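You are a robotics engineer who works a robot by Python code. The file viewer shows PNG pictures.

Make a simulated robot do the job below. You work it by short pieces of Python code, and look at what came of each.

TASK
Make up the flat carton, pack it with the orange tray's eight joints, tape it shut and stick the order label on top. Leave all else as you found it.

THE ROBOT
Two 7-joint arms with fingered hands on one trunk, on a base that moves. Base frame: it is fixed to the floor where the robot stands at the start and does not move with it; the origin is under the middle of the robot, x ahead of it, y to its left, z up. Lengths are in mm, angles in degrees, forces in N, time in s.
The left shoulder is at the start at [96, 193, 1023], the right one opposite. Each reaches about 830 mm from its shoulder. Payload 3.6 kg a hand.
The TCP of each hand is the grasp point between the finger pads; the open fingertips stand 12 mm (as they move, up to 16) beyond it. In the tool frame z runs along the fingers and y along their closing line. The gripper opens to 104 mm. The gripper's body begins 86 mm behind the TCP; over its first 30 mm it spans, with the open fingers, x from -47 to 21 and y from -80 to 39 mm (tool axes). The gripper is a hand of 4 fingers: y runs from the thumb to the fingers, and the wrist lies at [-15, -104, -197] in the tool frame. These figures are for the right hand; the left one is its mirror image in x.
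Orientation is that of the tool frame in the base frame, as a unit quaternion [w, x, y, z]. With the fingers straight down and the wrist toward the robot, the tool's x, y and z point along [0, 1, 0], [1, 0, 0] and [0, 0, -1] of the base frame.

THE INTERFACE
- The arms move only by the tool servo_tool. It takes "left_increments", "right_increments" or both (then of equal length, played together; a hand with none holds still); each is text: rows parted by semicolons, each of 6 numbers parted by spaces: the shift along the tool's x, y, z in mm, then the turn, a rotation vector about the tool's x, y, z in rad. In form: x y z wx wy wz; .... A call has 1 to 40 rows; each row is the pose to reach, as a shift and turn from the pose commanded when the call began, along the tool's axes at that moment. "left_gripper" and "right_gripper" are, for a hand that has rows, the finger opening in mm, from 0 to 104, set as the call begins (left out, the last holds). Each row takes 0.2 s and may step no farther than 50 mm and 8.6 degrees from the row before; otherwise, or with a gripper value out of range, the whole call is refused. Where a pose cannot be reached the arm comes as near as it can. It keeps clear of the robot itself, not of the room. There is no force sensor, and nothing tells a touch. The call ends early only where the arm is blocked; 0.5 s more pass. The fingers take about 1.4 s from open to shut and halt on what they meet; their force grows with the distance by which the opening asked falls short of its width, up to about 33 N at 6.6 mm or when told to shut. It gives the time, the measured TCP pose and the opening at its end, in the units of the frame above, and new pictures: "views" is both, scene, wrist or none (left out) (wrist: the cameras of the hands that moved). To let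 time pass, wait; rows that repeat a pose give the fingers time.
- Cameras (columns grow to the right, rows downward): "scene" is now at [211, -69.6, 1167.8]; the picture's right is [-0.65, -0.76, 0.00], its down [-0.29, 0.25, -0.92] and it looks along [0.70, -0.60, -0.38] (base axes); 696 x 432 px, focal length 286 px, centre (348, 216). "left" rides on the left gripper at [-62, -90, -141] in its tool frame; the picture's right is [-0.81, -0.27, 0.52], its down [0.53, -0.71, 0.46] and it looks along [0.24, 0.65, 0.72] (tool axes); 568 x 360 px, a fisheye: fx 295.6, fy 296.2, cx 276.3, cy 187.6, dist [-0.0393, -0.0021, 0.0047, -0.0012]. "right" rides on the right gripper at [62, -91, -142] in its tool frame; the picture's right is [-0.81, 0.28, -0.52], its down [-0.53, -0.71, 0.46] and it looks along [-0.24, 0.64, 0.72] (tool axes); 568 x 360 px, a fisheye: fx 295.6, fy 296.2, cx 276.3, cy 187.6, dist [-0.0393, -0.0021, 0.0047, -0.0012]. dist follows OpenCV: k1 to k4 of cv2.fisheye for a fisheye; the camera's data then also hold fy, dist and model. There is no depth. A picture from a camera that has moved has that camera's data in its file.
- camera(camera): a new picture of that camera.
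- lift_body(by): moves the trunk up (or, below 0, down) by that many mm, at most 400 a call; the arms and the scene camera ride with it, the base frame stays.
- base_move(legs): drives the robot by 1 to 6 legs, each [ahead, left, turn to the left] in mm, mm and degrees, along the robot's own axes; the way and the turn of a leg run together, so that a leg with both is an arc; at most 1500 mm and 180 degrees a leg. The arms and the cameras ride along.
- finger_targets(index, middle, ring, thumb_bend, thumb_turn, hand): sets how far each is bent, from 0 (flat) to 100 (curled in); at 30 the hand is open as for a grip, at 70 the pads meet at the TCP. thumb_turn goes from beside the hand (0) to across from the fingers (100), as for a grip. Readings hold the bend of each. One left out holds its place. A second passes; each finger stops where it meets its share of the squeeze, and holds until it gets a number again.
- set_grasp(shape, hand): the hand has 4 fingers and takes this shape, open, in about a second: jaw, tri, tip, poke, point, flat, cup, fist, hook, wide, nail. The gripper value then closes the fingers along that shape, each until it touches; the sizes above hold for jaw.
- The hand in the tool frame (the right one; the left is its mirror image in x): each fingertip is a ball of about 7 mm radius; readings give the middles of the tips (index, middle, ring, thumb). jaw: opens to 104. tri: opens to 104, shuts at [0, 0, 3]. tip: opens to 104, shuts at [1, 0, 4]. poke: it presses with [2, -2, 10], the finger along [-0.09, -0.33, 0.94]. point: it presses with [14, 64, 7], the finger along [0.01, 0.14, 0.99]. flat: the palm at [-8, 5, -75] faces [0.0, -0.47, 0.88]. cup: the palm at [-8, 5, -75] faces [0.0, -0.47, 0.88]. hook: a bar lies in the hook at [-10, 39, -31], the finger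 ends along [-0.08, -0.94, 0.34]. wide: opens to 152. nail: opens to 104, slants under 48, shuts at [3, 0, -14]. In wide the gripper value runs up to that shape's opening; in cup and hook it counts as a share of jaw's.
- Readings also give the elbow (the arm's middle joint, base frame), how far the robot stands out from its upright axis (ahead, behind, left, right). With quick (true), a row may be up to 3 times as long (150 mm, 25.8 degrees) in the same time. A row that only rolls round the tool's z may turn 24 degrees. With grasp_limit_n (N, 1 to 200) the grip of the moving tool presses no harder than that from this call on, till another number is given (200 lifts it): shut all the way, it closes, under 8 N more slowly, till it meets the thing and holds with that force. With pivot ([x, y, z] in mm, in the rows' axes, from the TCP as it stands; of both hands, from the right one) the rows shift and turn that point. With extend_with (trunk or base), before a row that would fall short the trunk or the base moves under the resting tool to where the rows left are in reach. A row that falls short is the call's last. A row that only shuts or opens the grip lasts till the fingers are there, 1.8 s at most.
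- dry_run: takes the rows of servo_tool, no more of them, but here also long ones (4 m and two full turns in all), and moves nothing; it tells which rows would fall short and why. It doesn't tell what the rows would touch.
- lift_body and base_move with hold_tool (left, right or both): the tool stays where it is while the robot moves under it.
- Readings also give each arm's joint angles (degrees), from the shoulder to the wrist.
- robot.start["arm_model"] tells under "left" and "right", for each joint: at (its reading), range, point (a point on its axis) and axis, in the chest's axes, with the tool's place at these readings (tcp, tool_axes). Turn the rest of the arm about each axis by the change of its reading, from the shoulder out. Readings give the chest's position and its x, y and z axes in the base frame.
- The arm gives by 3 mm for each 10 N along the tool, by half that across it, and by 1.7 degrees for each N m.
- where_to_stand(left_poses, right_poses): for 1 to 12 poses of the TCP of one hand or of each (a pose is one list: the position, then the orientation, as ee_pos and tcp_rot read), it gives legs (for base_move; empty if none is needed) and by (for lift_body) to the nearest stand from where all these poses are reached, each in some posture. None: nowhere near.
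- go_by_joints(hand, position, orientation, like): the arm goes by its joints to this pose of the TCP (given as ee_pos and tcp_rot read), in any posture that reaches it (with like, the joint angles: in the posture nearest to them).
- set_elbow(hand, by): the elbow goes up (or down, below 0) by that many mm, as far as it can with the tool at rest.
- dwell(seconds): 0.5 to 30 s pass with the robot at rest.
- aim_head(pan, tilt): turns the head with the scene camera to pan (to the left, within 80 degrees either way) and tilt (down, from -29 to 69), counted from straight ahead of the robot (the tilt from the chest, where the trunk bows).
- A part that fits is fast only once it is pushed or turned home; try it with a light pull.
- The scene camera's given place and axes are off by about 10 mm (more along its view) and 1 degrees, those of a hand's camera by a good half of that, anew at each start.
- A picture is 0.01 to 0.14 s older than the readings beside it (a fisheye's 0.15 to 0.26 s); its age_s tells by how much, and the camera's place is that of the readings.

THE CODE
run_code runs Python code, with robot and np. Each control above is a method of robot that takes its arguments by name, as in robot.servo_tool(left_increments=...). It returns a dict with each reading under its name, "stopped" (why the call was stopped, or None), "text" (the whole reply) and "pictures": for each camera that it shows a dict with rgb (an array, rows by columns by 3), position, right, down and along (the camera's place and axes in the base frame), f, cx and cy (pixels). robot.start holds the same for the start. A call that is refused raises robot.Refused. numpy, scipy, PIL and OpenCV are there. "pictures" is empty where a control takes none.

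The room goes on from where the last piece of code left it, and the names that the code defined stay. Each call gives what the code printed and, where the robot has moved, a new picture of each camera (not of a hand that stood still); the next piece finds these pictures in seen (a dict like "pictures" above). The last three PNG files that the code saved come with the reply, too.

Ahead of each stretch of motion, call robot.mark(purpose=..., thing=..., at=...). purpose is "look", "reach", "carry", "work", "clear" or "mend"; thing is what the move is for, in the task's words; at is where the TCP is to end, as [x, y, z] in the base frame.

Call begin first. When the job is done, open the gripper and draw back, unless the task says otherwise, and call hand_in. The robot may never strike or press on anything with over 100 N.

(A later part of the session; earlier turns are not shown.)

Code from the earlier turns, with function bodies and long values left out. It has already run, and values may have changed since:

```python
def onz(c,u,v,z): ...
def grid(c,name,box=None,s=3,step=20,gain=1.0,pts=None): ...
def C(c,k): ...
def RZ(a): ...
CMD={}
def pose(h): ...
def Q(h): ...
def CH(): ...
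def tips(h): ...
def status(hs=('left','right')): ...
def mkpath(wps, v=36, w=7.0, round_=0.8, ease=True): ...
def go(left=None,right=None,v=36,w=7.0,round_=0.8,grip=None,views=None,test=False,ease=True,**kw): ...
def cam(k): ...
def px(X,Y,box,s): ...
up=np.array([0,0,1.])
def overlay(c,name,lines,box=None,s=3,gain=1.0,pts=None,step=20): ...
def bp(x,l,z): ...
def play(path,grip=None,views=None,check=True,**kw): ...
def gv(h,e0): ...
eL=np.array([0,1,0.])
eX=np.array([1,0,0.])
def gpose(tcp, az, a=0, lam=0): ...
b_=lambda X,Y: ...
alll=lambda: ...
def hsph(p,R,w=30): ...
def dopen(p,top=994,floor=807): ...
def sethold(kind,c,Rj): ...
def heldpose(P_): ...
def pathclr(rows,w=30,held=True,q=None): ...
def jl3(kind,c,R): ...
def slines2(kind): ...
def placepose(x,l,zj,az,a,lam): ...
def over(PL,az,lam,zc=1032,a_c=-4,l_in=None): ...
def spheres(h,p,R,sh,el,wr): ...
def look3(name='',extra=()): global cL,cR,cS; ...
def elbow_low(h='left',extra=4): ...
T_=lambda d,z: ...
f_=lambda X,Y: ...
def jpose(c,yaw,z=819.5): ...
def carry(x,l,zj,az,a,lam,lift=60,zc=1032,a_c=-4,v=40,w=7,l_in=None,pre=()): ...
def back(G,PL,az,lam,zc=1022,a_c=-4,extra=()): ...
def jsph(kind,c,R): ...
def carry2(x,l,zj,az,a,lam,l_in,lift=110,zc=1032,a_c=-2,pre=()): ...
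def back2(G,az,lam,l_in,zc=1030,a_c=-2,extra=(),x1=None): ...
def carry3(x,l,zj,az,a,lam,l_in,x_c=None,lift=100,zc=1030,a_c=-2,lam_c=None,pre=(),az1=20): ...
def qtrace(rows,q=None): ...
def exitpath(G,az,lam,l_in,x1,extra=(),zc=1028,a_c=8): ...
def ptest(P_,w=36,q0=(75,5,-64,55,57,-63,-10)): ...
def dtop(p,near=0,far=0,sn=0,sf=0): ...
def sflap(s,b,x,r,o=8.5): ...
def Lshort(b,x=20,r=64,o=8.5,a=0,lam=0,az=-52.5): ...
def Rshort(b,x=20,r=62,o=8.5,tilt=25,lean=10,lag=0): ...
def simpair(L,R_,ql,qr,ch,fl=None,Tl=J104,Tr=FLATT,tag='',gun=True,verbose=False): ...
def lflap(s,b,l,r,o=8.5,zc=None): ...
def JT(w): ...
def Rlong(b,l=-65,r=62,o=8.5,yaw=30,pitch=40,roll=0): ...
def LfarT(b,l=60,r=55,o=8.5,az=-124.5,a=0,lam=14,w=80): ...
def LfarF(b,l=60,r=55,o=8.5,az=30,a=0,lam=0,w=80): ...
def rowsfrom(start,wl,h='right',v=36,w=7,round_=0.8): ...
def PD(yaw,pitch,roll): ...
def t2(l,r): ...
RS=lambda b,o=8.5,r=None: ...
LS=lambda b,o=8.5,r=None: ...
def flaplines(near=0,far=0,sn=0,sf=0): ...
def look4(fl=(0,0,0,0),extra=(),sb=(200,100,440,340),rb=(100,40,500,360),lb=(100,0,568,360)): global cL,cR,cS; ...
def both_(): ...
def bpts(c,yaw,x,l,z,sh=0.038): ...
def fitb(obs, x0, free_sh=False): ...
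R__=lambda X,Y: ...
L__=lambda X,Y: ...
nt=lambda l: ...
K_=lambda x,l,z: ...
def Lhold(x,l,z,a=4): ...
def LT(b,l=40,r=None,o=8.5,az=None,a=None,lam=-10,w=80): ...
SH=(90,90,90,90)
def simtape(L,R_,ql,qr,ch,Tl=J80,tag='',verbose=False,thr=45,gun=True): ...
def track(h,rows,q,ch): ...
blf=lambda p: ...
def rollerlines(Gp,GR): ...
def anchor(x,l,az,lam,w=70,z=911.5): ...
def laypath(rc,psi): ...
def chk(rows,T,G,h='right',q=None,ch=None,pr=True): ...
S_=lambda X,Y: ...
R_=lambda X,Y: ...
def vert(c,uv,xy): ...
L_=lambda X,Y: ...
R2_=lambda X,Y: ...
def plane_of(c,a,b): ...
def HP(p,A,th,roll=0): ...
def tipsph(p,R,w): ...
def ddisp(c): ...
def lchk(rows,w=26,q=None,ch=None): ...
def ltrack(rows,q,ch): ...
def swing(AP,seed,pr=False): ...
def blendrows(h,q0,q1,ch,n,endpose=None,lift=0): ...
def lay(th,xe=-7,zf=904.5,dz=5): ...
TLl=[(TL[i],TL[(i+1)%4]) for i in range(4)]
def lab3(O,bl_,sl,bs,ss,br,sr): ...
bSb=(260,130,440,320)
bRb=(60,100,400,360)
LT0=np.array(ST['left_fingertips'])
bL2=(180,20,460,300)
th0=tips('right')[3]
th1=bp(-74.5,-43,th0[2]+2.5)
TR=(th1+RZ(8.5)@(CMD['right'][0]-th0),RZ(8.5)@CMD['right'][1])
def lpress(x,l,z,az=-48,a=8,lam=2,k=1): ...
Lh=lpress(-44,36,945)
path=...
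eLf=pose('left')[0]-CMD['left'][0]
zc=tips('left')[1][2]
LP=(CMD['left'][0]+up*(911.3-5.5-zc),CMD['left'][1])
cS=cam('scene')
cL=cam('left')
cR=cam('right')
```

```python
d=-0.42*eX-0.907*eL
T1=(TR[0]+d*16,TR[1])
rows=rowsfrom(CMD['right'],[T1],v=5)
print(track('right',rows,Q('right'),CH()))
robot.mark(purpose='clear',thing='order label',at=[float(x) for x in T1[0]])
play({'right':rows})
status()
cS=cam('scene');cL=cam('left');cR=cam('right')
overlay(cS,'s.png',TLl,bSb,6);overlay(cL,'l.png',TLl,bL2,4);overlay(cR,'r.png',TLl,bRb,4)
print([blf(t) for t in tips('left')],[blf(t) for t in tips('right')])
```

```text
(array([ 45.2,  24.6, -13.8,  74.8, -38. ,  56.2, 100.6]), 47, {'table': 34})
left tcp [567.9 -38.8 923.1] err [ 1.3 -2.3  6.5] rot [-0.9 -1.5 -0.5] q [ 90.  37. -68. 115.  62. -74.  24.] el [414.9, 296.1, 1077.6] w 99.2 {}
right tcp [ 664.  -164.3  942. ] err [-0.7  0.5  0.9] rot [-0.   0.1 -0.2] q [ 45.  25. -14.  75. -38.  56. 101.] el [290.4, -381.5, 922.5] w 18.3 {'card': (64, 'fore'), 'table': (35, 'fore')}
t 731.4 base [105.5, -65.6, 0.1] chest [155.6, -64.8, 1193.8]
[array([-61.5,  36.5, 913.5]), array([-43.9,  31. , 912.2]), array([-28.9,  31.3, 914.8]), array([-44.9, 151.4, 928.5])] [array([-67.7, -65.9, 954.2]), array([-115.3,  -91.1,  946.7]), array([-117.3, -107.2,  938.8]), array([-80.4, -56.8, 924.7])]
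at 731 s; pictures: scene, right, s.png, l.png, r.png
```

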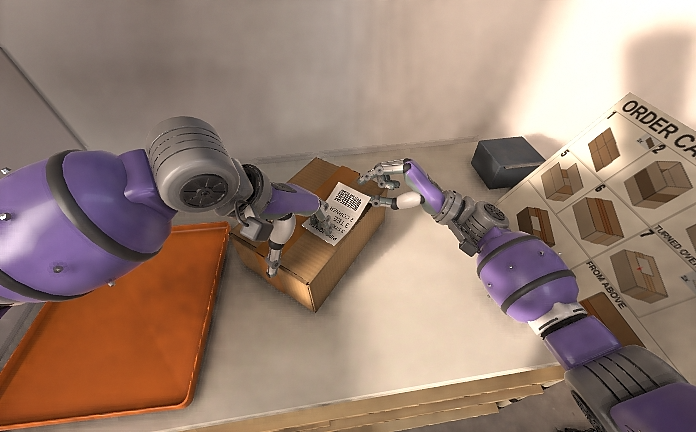

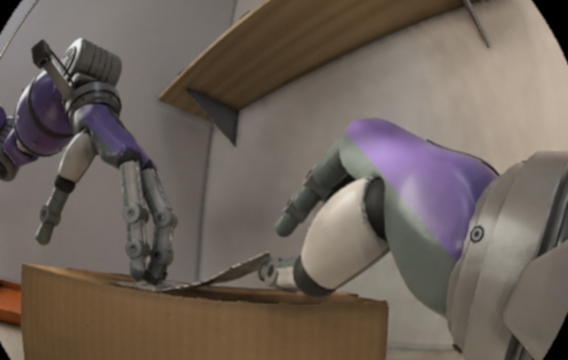

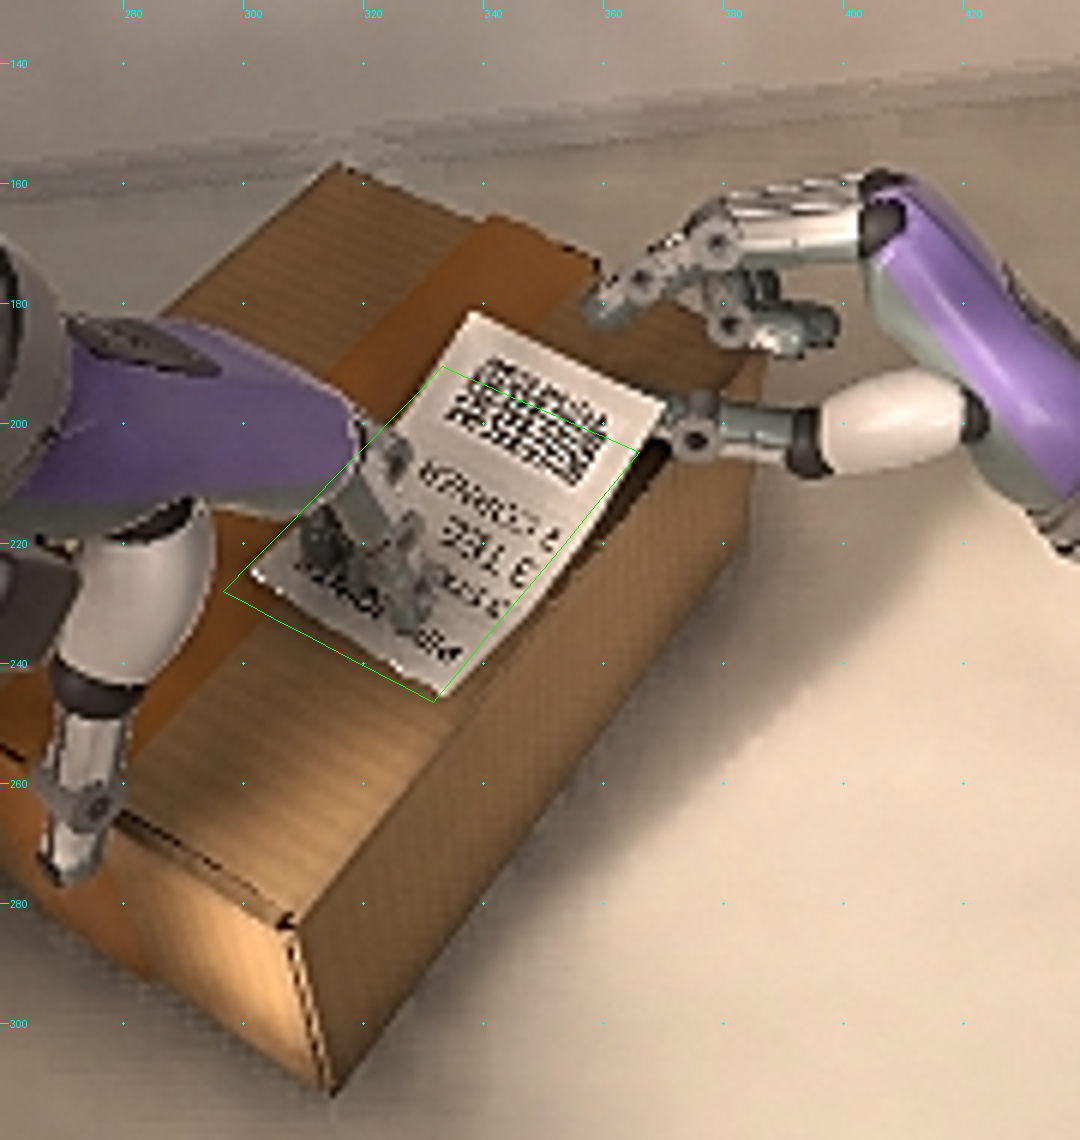

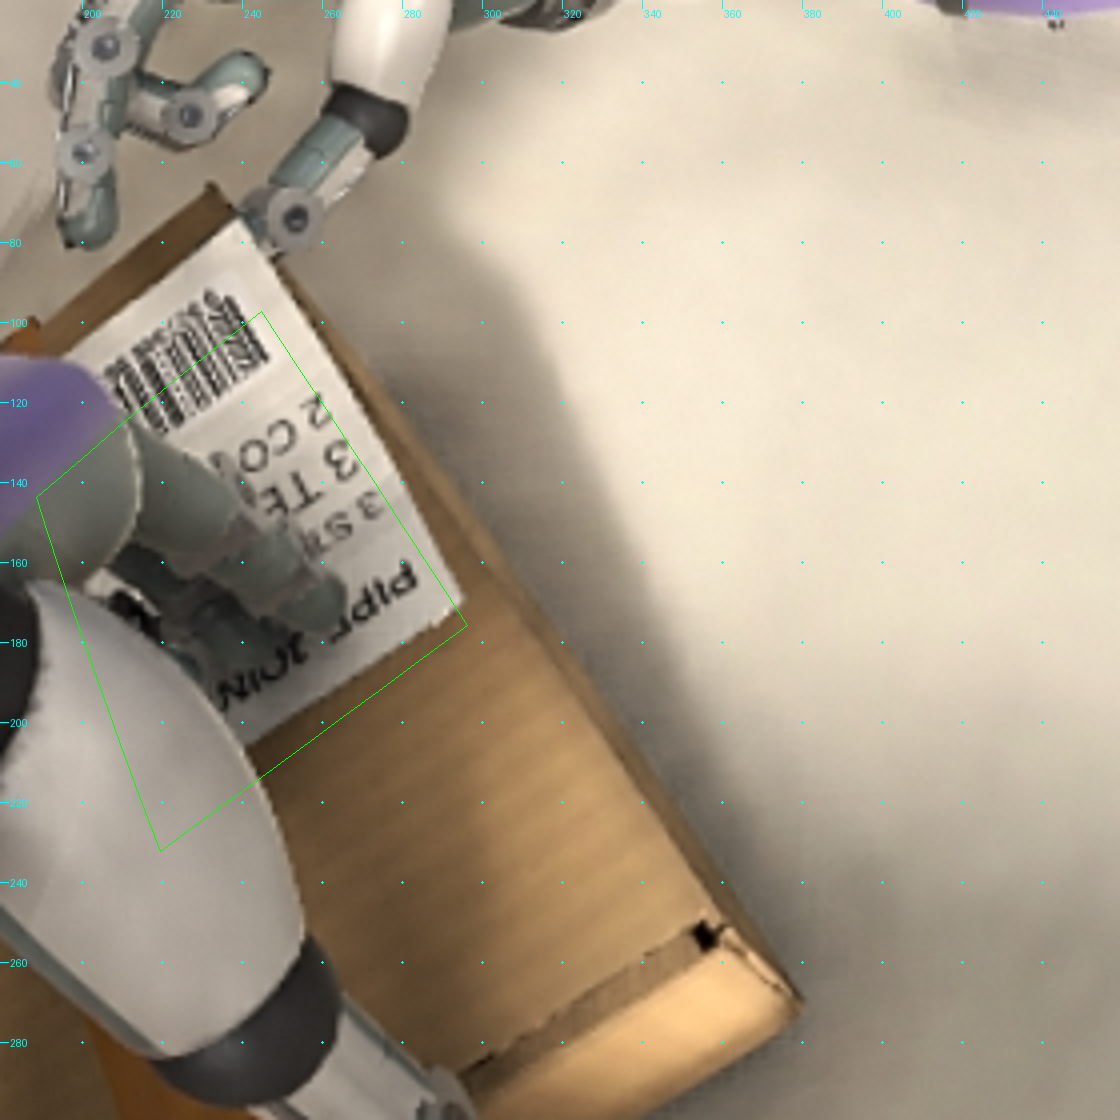

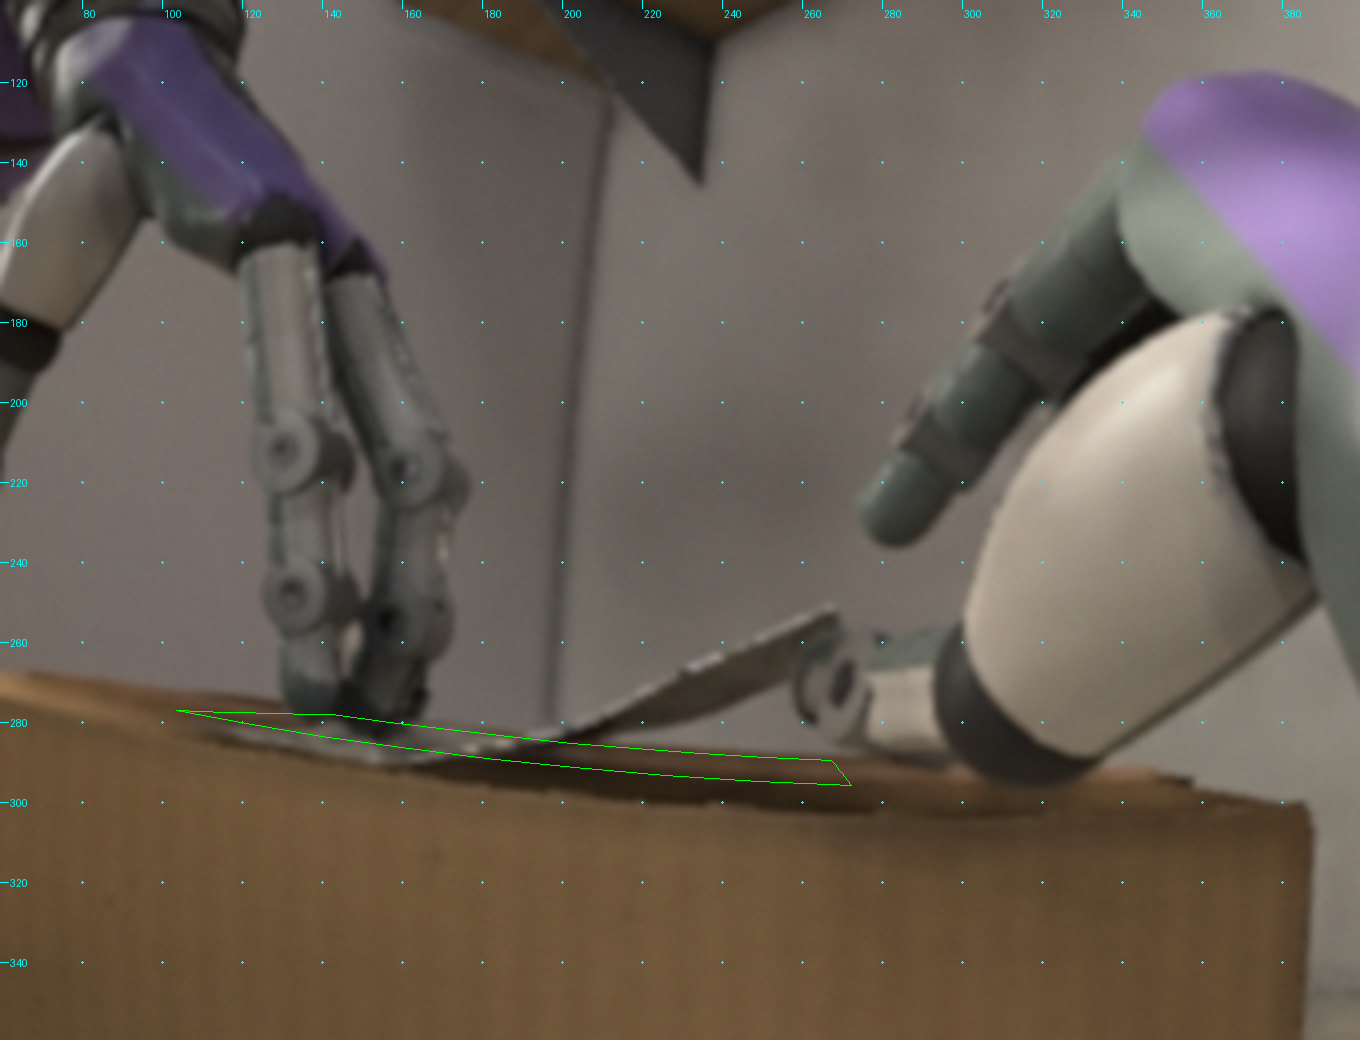

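```python
O={'-l near':((238,217),(665,402),(836,608)),'-l far':(None,(473,311),None),'+l near':((463,600),(441,697),None),'+l far':(None,(250,572),None)}
Cn=lab3({k:v for k,v in O.items() if sum(x is not None for x in v)>1},bL2,4,bSb,6,bRb,4)
for k,z in(('-l far',925),('+l near',906),('+l far',906),('-l near',931)):
    print(k,blf(onz(cS,*px(*O[k][1],bSb,6),z)))
print(gv('left',eLf))
```

```text
-l near [-93.  -54.1 933.2] [1.0, 1.3, 1.6]
+l near [-85.7  56.5 910.3] [0.9, 0.9]
-l far [-13.5 -67.  925. ]
+l near [-84.2  54.9 906. ]
+l far [ -9.5  47.5 906. ]
-l near [-90.8 -57.4 931. ]
('give x,l,z', array([ 1. , -2.4,  5.1]), 'rot', array([-1.7, -0.3, -0.5]))
at 731 s; pictures: none, as the robot has not moved
```

```python
T2=(T1[0]+8*eX-5*eL,TR[1]);T3=(T1[0]+9*eX-22*eL,TR[1])
rows=rowsfrom(CMD['right'],[T2,T3],v=5)
print(track('right',rows,Q('right'),CH()))
robot.mark(purpose='clear',thing='order label',at=[float(x) for x in T3[0]])
play({'right':rows})
status()
cS=cam('scene');cL=cam('left');cR=cam('right')
overlay(cS,'s.png',TLl,bSb,6);overlay(cL,'l.png',TLl,bL2,4);overlay(cR,'r.png',TLl,bRb,4)
print([blf(t) for t in tips('left')],[blf(t) for t in tips('right')]);print(gv('left',eLf))
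```

```text
(array([ 50.1,  23.8, -14.5,  67.5, -37.8,  59.2,  99.9]), 47, {'table': 36})
left tcp [568.2 -38.8 923.3] err [ 1.6 -2.3  6.7] rot [-0.9 -1.5 -0.5] q [ 90.  37. -68. 115.  62. -74.  24.] el [414.9, 296.1, 1077.6] w 98.9 {}
right tcp [ 686.7 -173.3  941.4] err [-0.2 -0.   0.3] rot [ 0.1  0.1 -0.1] q [ 50.  24. -15.  68. -38.  59. 100.] el [315.3, -378.4, 933.0] w 17.0 {'card': (68, 'fore'), 'table': (39, 'fore')}
t 733.6 base [105.5, -65.5, 0.1] chest [155.7, -64.9, 1193.8]
[array([-61.3,  36.2, 913.7]), array([-44.4,  35.4, 913.2]), array([-28.7,  31.1, 915. ]), array([-44.7, 151.2, 928.7])] [array([-58.7, -88.6, 953.6]), array([-106.2, -113.9,  946. ]), array([-108.2, -130.1,  938. ]), array([-70.4, -81. , 926.4])]
('give x,l,z', array([ 1.2, -2.6,  5.3]), 'rot', array([-1.7, -0.3, -0.5]))
at 734 s; pictures: scene, right, s.png, l.png, r.png
```

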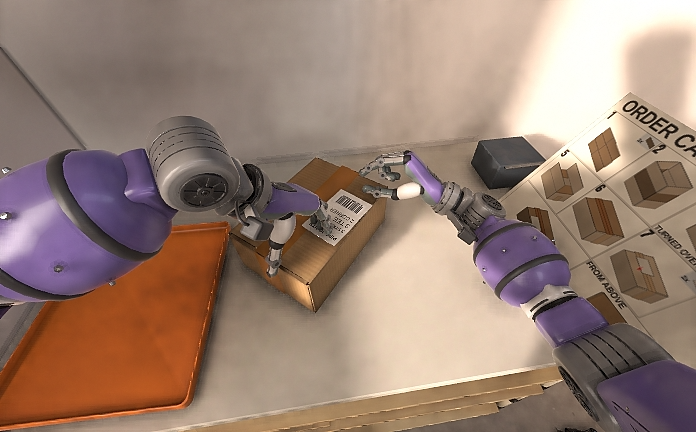

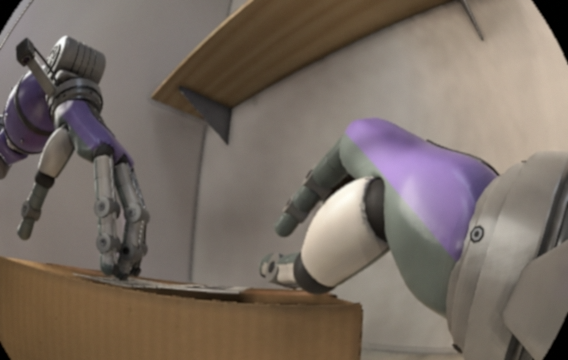

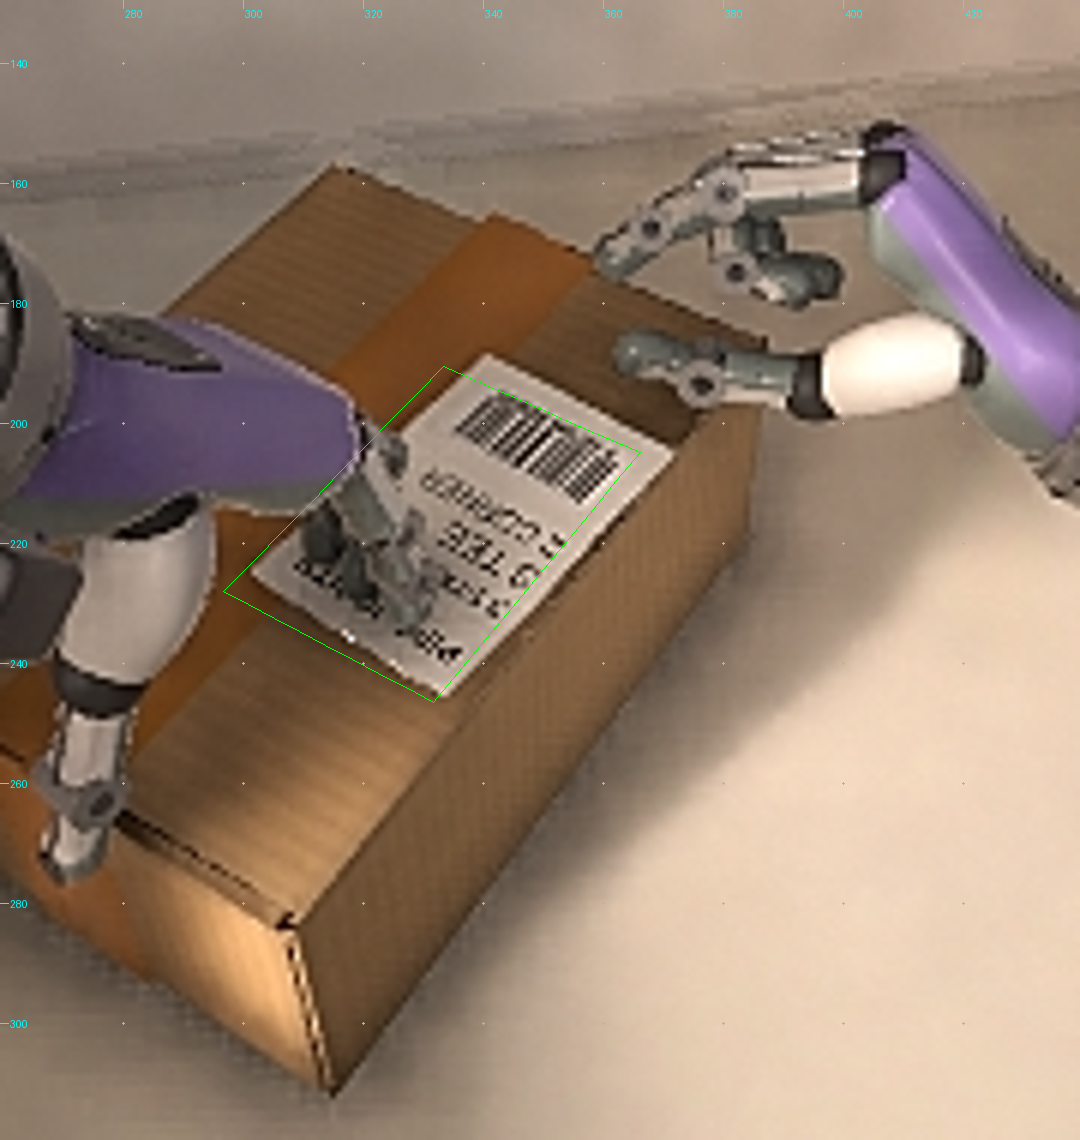

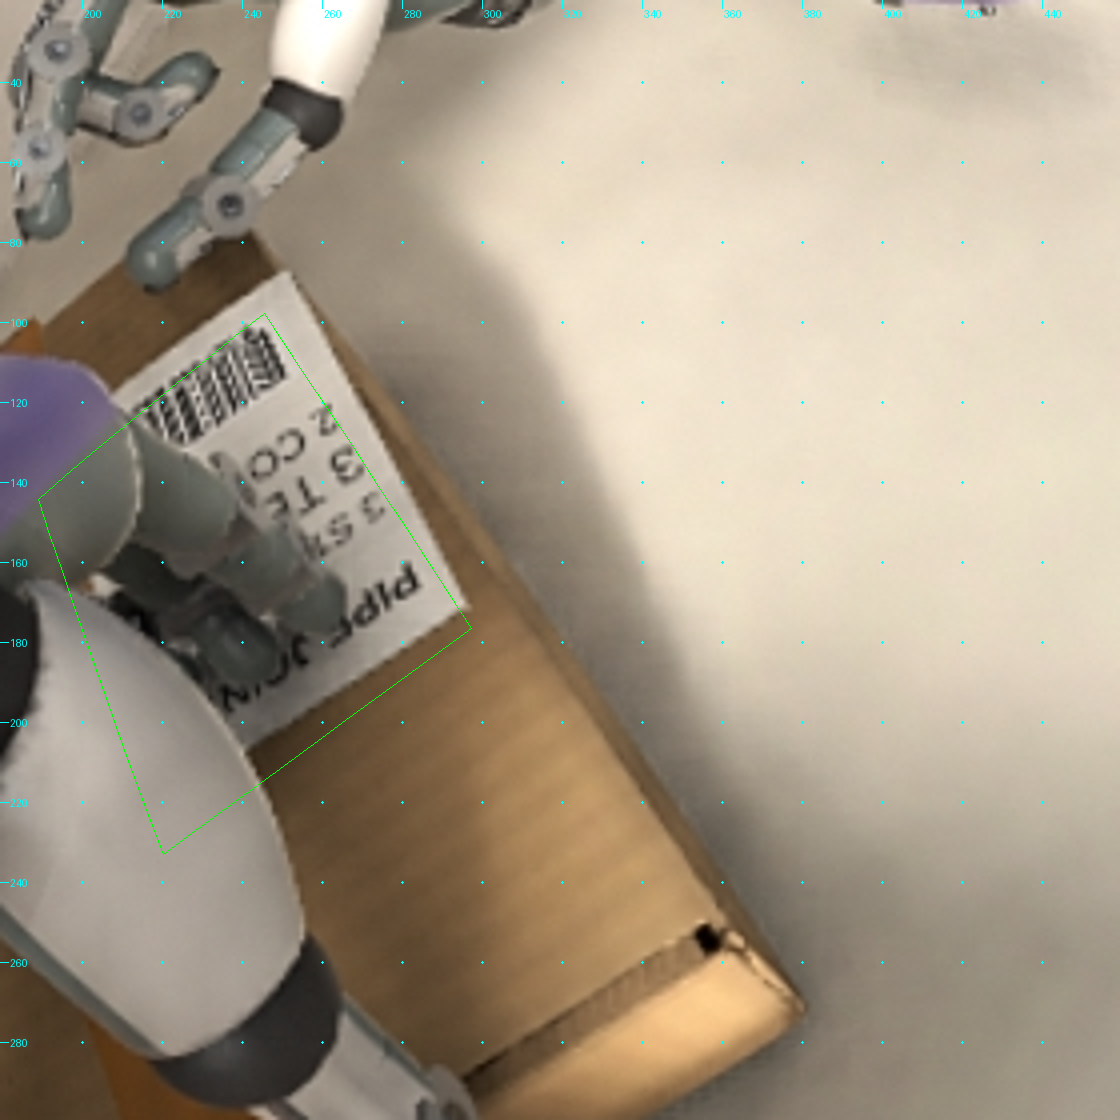

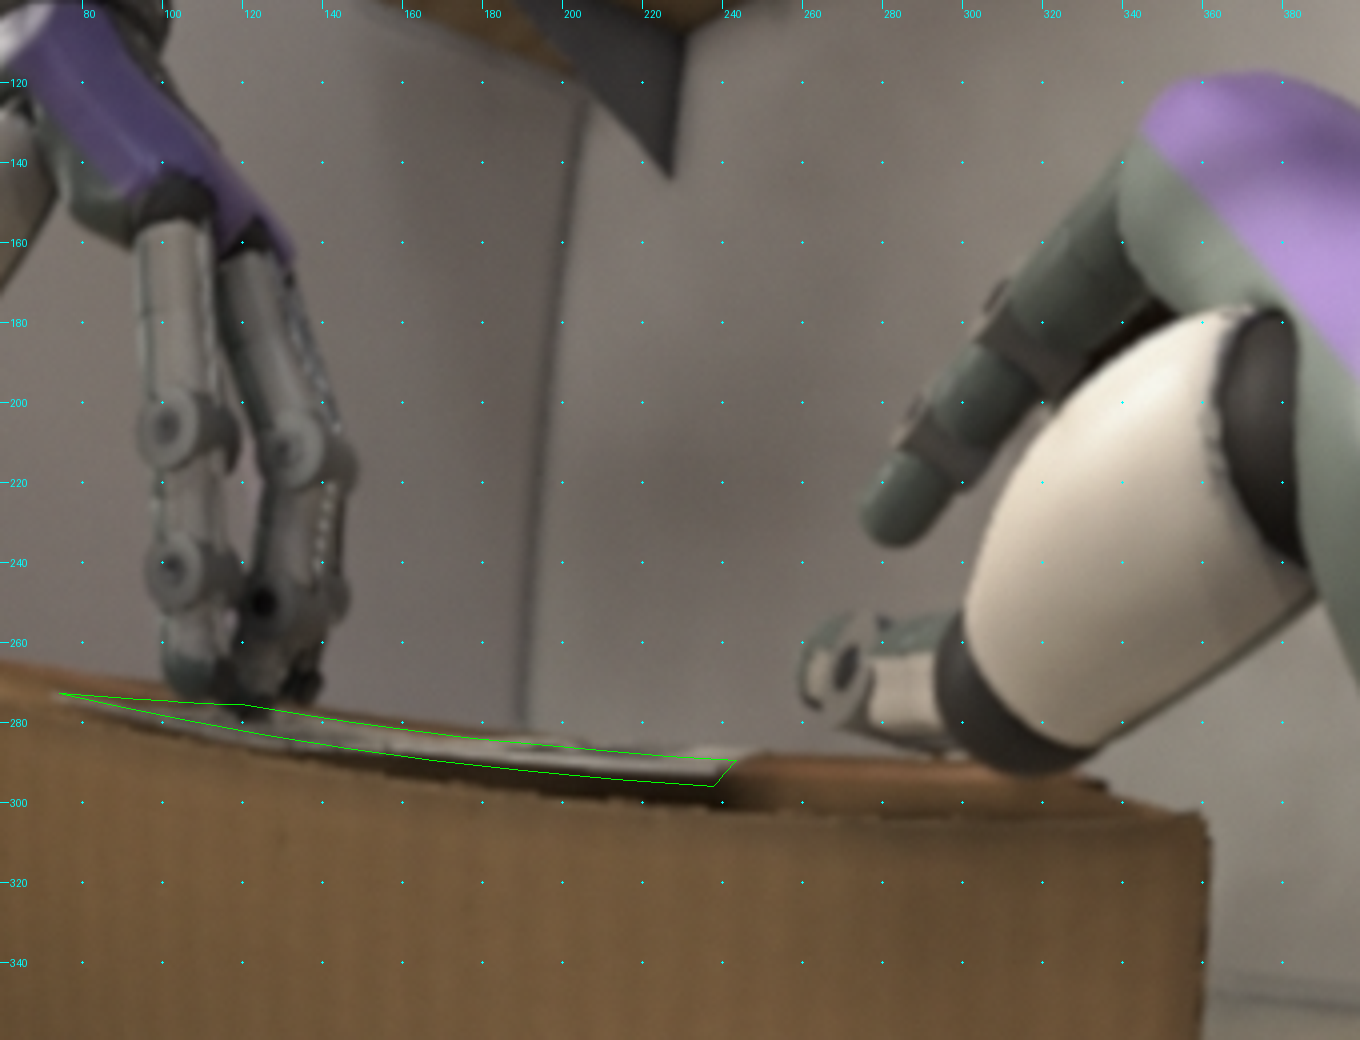

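```python
O={'-l near':((289,270),(674,456),(712,768)),'-l far':(None,(487,353),(752,750)),'+l near':((468,608),(442,696),(52,696))}
Cn=lab3(O,bL2,4,bSb,6,bRb,4)
for z in (902,905,908):
    print(z,[blf(onz(cS,*px(*u,bSb,6),z)) for u in((674,456),(487,353),(442,696),(250,572))])
print([blf(onz(cL,*px(*u,bL2,4),906)) for u in((289,270),(468,608))])
grid(cS,'s.png',(295,170,395,270),11,gain=1.3)
grid(cL,'l.png',(200,60,330,200),8,gain=1.2)
grid(cR,'r.png',(60,250,280,320),6,gain=1.8)
```

```text
-l near [-94.8 -57.9 909.3] [1.0, 0.2, 0.8]
-l far [-20.1 -62.5 909.8] [2.6, 2.6]
+l near [-85.1  55.  905.8] [1.4, 0.9, 2.2]
902 [array([-91.5, -63.9, 902. ]), array([-13.9, -72.9, 902. ]), array([-82.4,  52.3, 902. ]), array([ -6.8,  45.2, 902. ])]
905 [array([-92.9, -61.3, 905. ]), array([-15.8, -70.2, 905. ]), array([-83.8,  54. , 905. ]), array([ -8.8,  46.9, 905. ])]
908 [array([-94.2, -58.7, 908. ]), array([-17.7, -67.6, 908. ]), array([-85.2,  55.7, 908. ]), array([-10.8,  48.7, 908. ])]
[array([-94.6, -64. , 906. ]), array([-84.7,  53.5, 906. ])]
at 734 s; pictures: s.png, l.png, r.png
```

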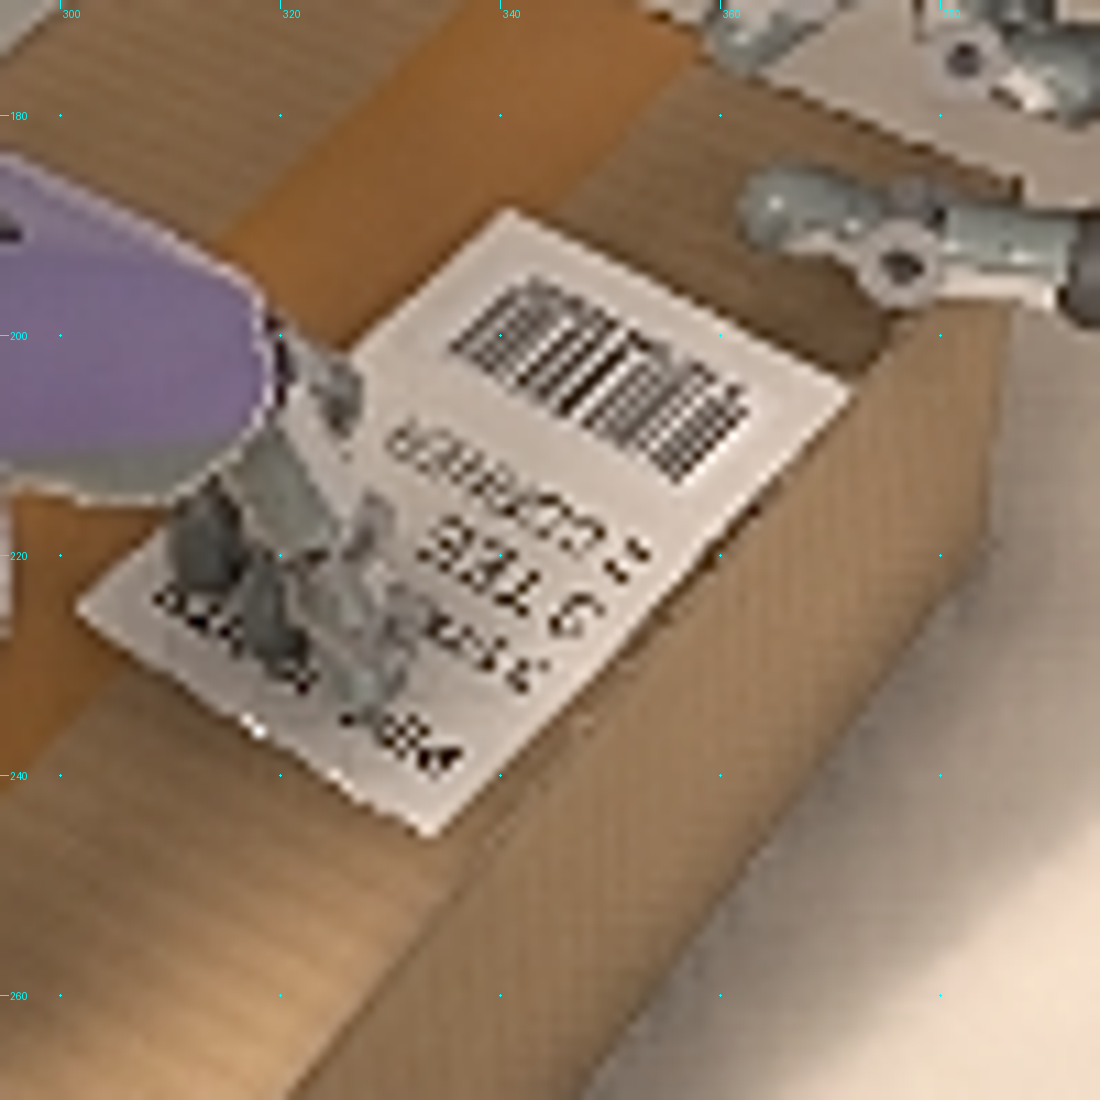

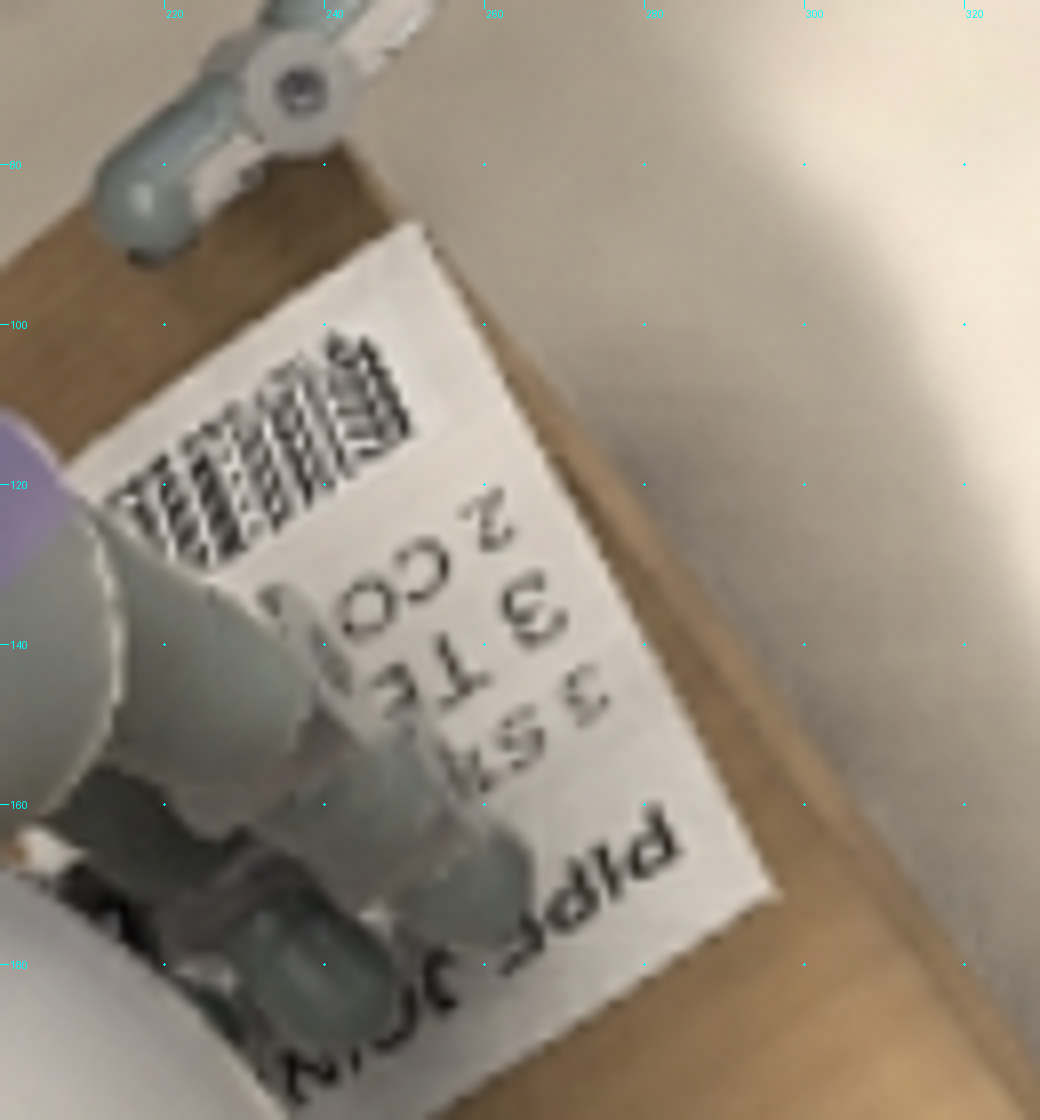

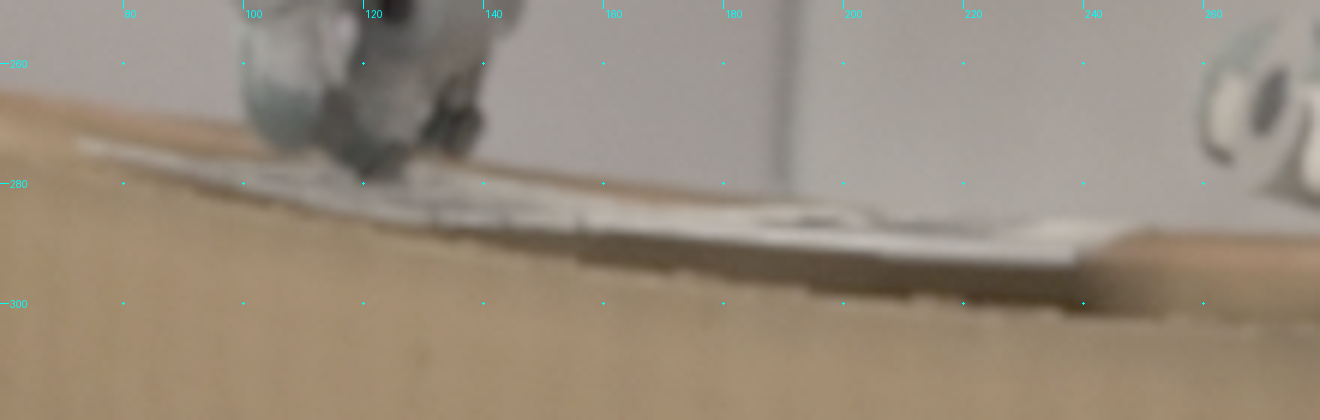

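```python
c0=C(robot.start['pictures']['scene'],'scene')
grid(c0,'a.png',(0,0,696,432),2,step=50)
import glob,os
print(sorted([(round(os.path.getmtime(f)),f) for f in glob.glob('*.png')])[:60])
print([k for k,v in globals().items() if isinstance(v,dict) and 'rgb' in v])
```

```text
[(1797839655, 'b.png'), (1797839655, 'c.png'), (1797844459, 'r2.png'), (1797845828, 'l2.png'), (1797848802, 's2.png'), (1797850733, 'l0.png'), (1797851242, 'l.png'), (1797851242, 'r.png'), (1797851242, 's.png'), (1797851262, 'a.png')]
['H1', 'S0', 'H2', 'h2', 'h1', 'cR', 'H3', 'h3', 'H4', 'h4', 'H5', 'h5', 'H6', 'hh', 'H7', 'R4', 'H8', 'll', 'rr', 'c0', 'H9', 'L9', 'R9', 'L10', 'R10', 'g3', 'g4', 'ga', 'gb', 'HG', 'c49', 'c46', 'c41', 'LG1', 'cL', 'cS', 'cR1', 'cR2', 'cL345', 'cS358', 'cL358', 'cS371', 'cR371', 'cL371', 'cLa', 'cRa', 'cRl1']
at 734 s; pictures: a.png
```

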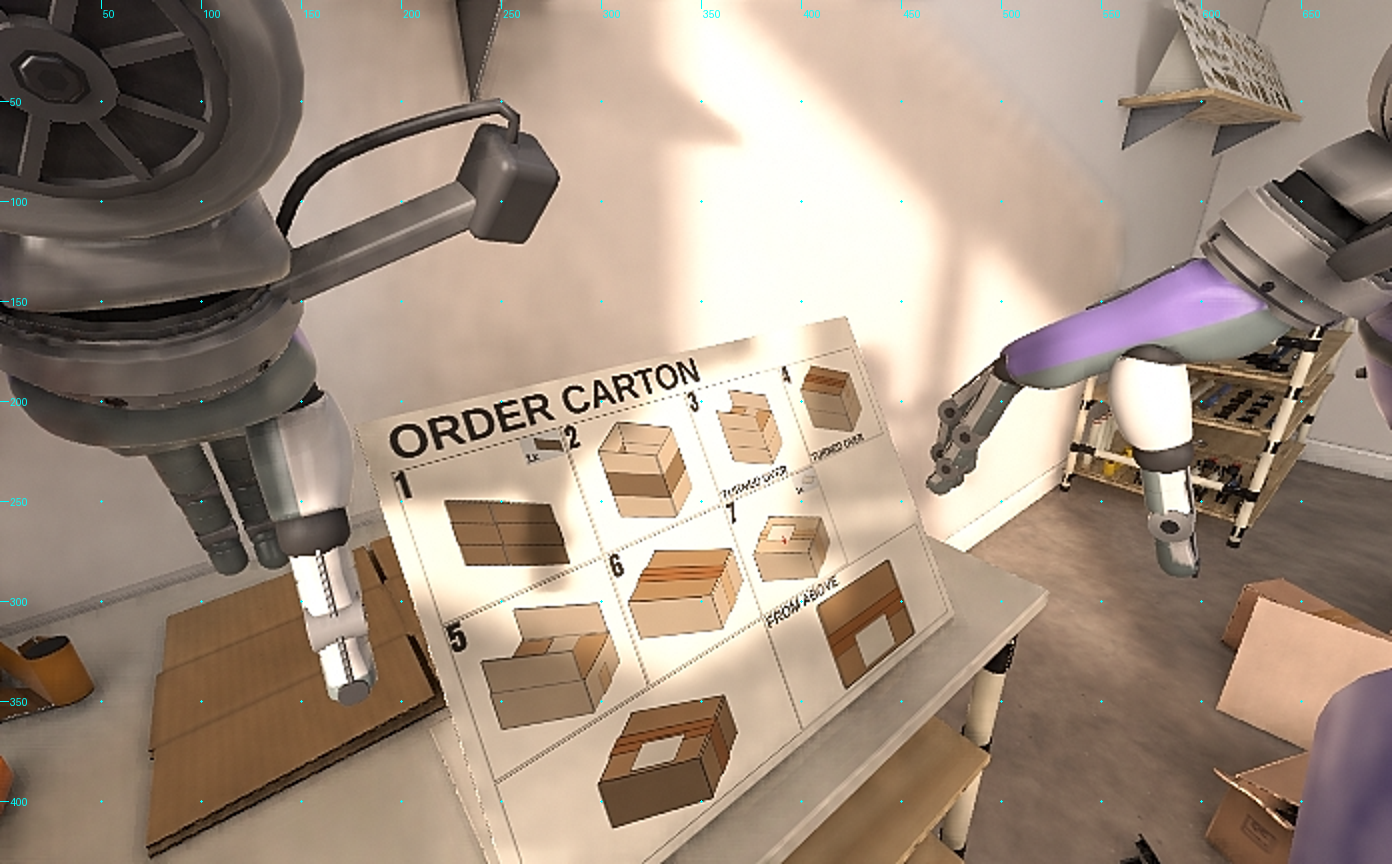

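```python
cS0,cL0,cR0=cS,cL,cR
LP2=(CMD['left'][0]+8*eX,CMD['left'][1])
robot.mark(purpose='work',thing='order label',at=[float(x) for x in LP2[0]])
go(left=[LP2],v=3)
status(('left',))
cS=cam('scene');cL=cam('left');cR=cam('right')
overlay(cS,'s.png',TLl+flaplines(*SH),bSb,6);overlay(cL,'l.png',TLl,bL2,4);grid(cR,'r.png',(60,250,280,320),6,gain=1.8)
print([blf(t) for t in tips('left')]);print(gv('left',eLf))
```

```text
left tcp [572.7 -33.5 922.9] err [ 0.6 -2.9  6.3] rot [-0.9 -1.3 -0.7] q [ 91.  38. -69. 114.  63. -73.  23.] el [415.3, 298.4, 1079.9] w 97.7 {}
t 735.1 base [105.5, -65.5, 0.1] chest [155.5, -64.4, 1193.9]
[array([-54.6,  36.7, 913.2]), array([-38.1,  36.1, 913. ]), array([-22. ,  31.4, 914.4]), array([-37.5, 151.5, 928.4])]
('give x,l,z', array([ 0.1, -2.2,  4.9]), 'rot', array([-1.5, -0.3, -0.7]))
at 735 s; pictures: scene, left, s.png, l.png, r.png
```

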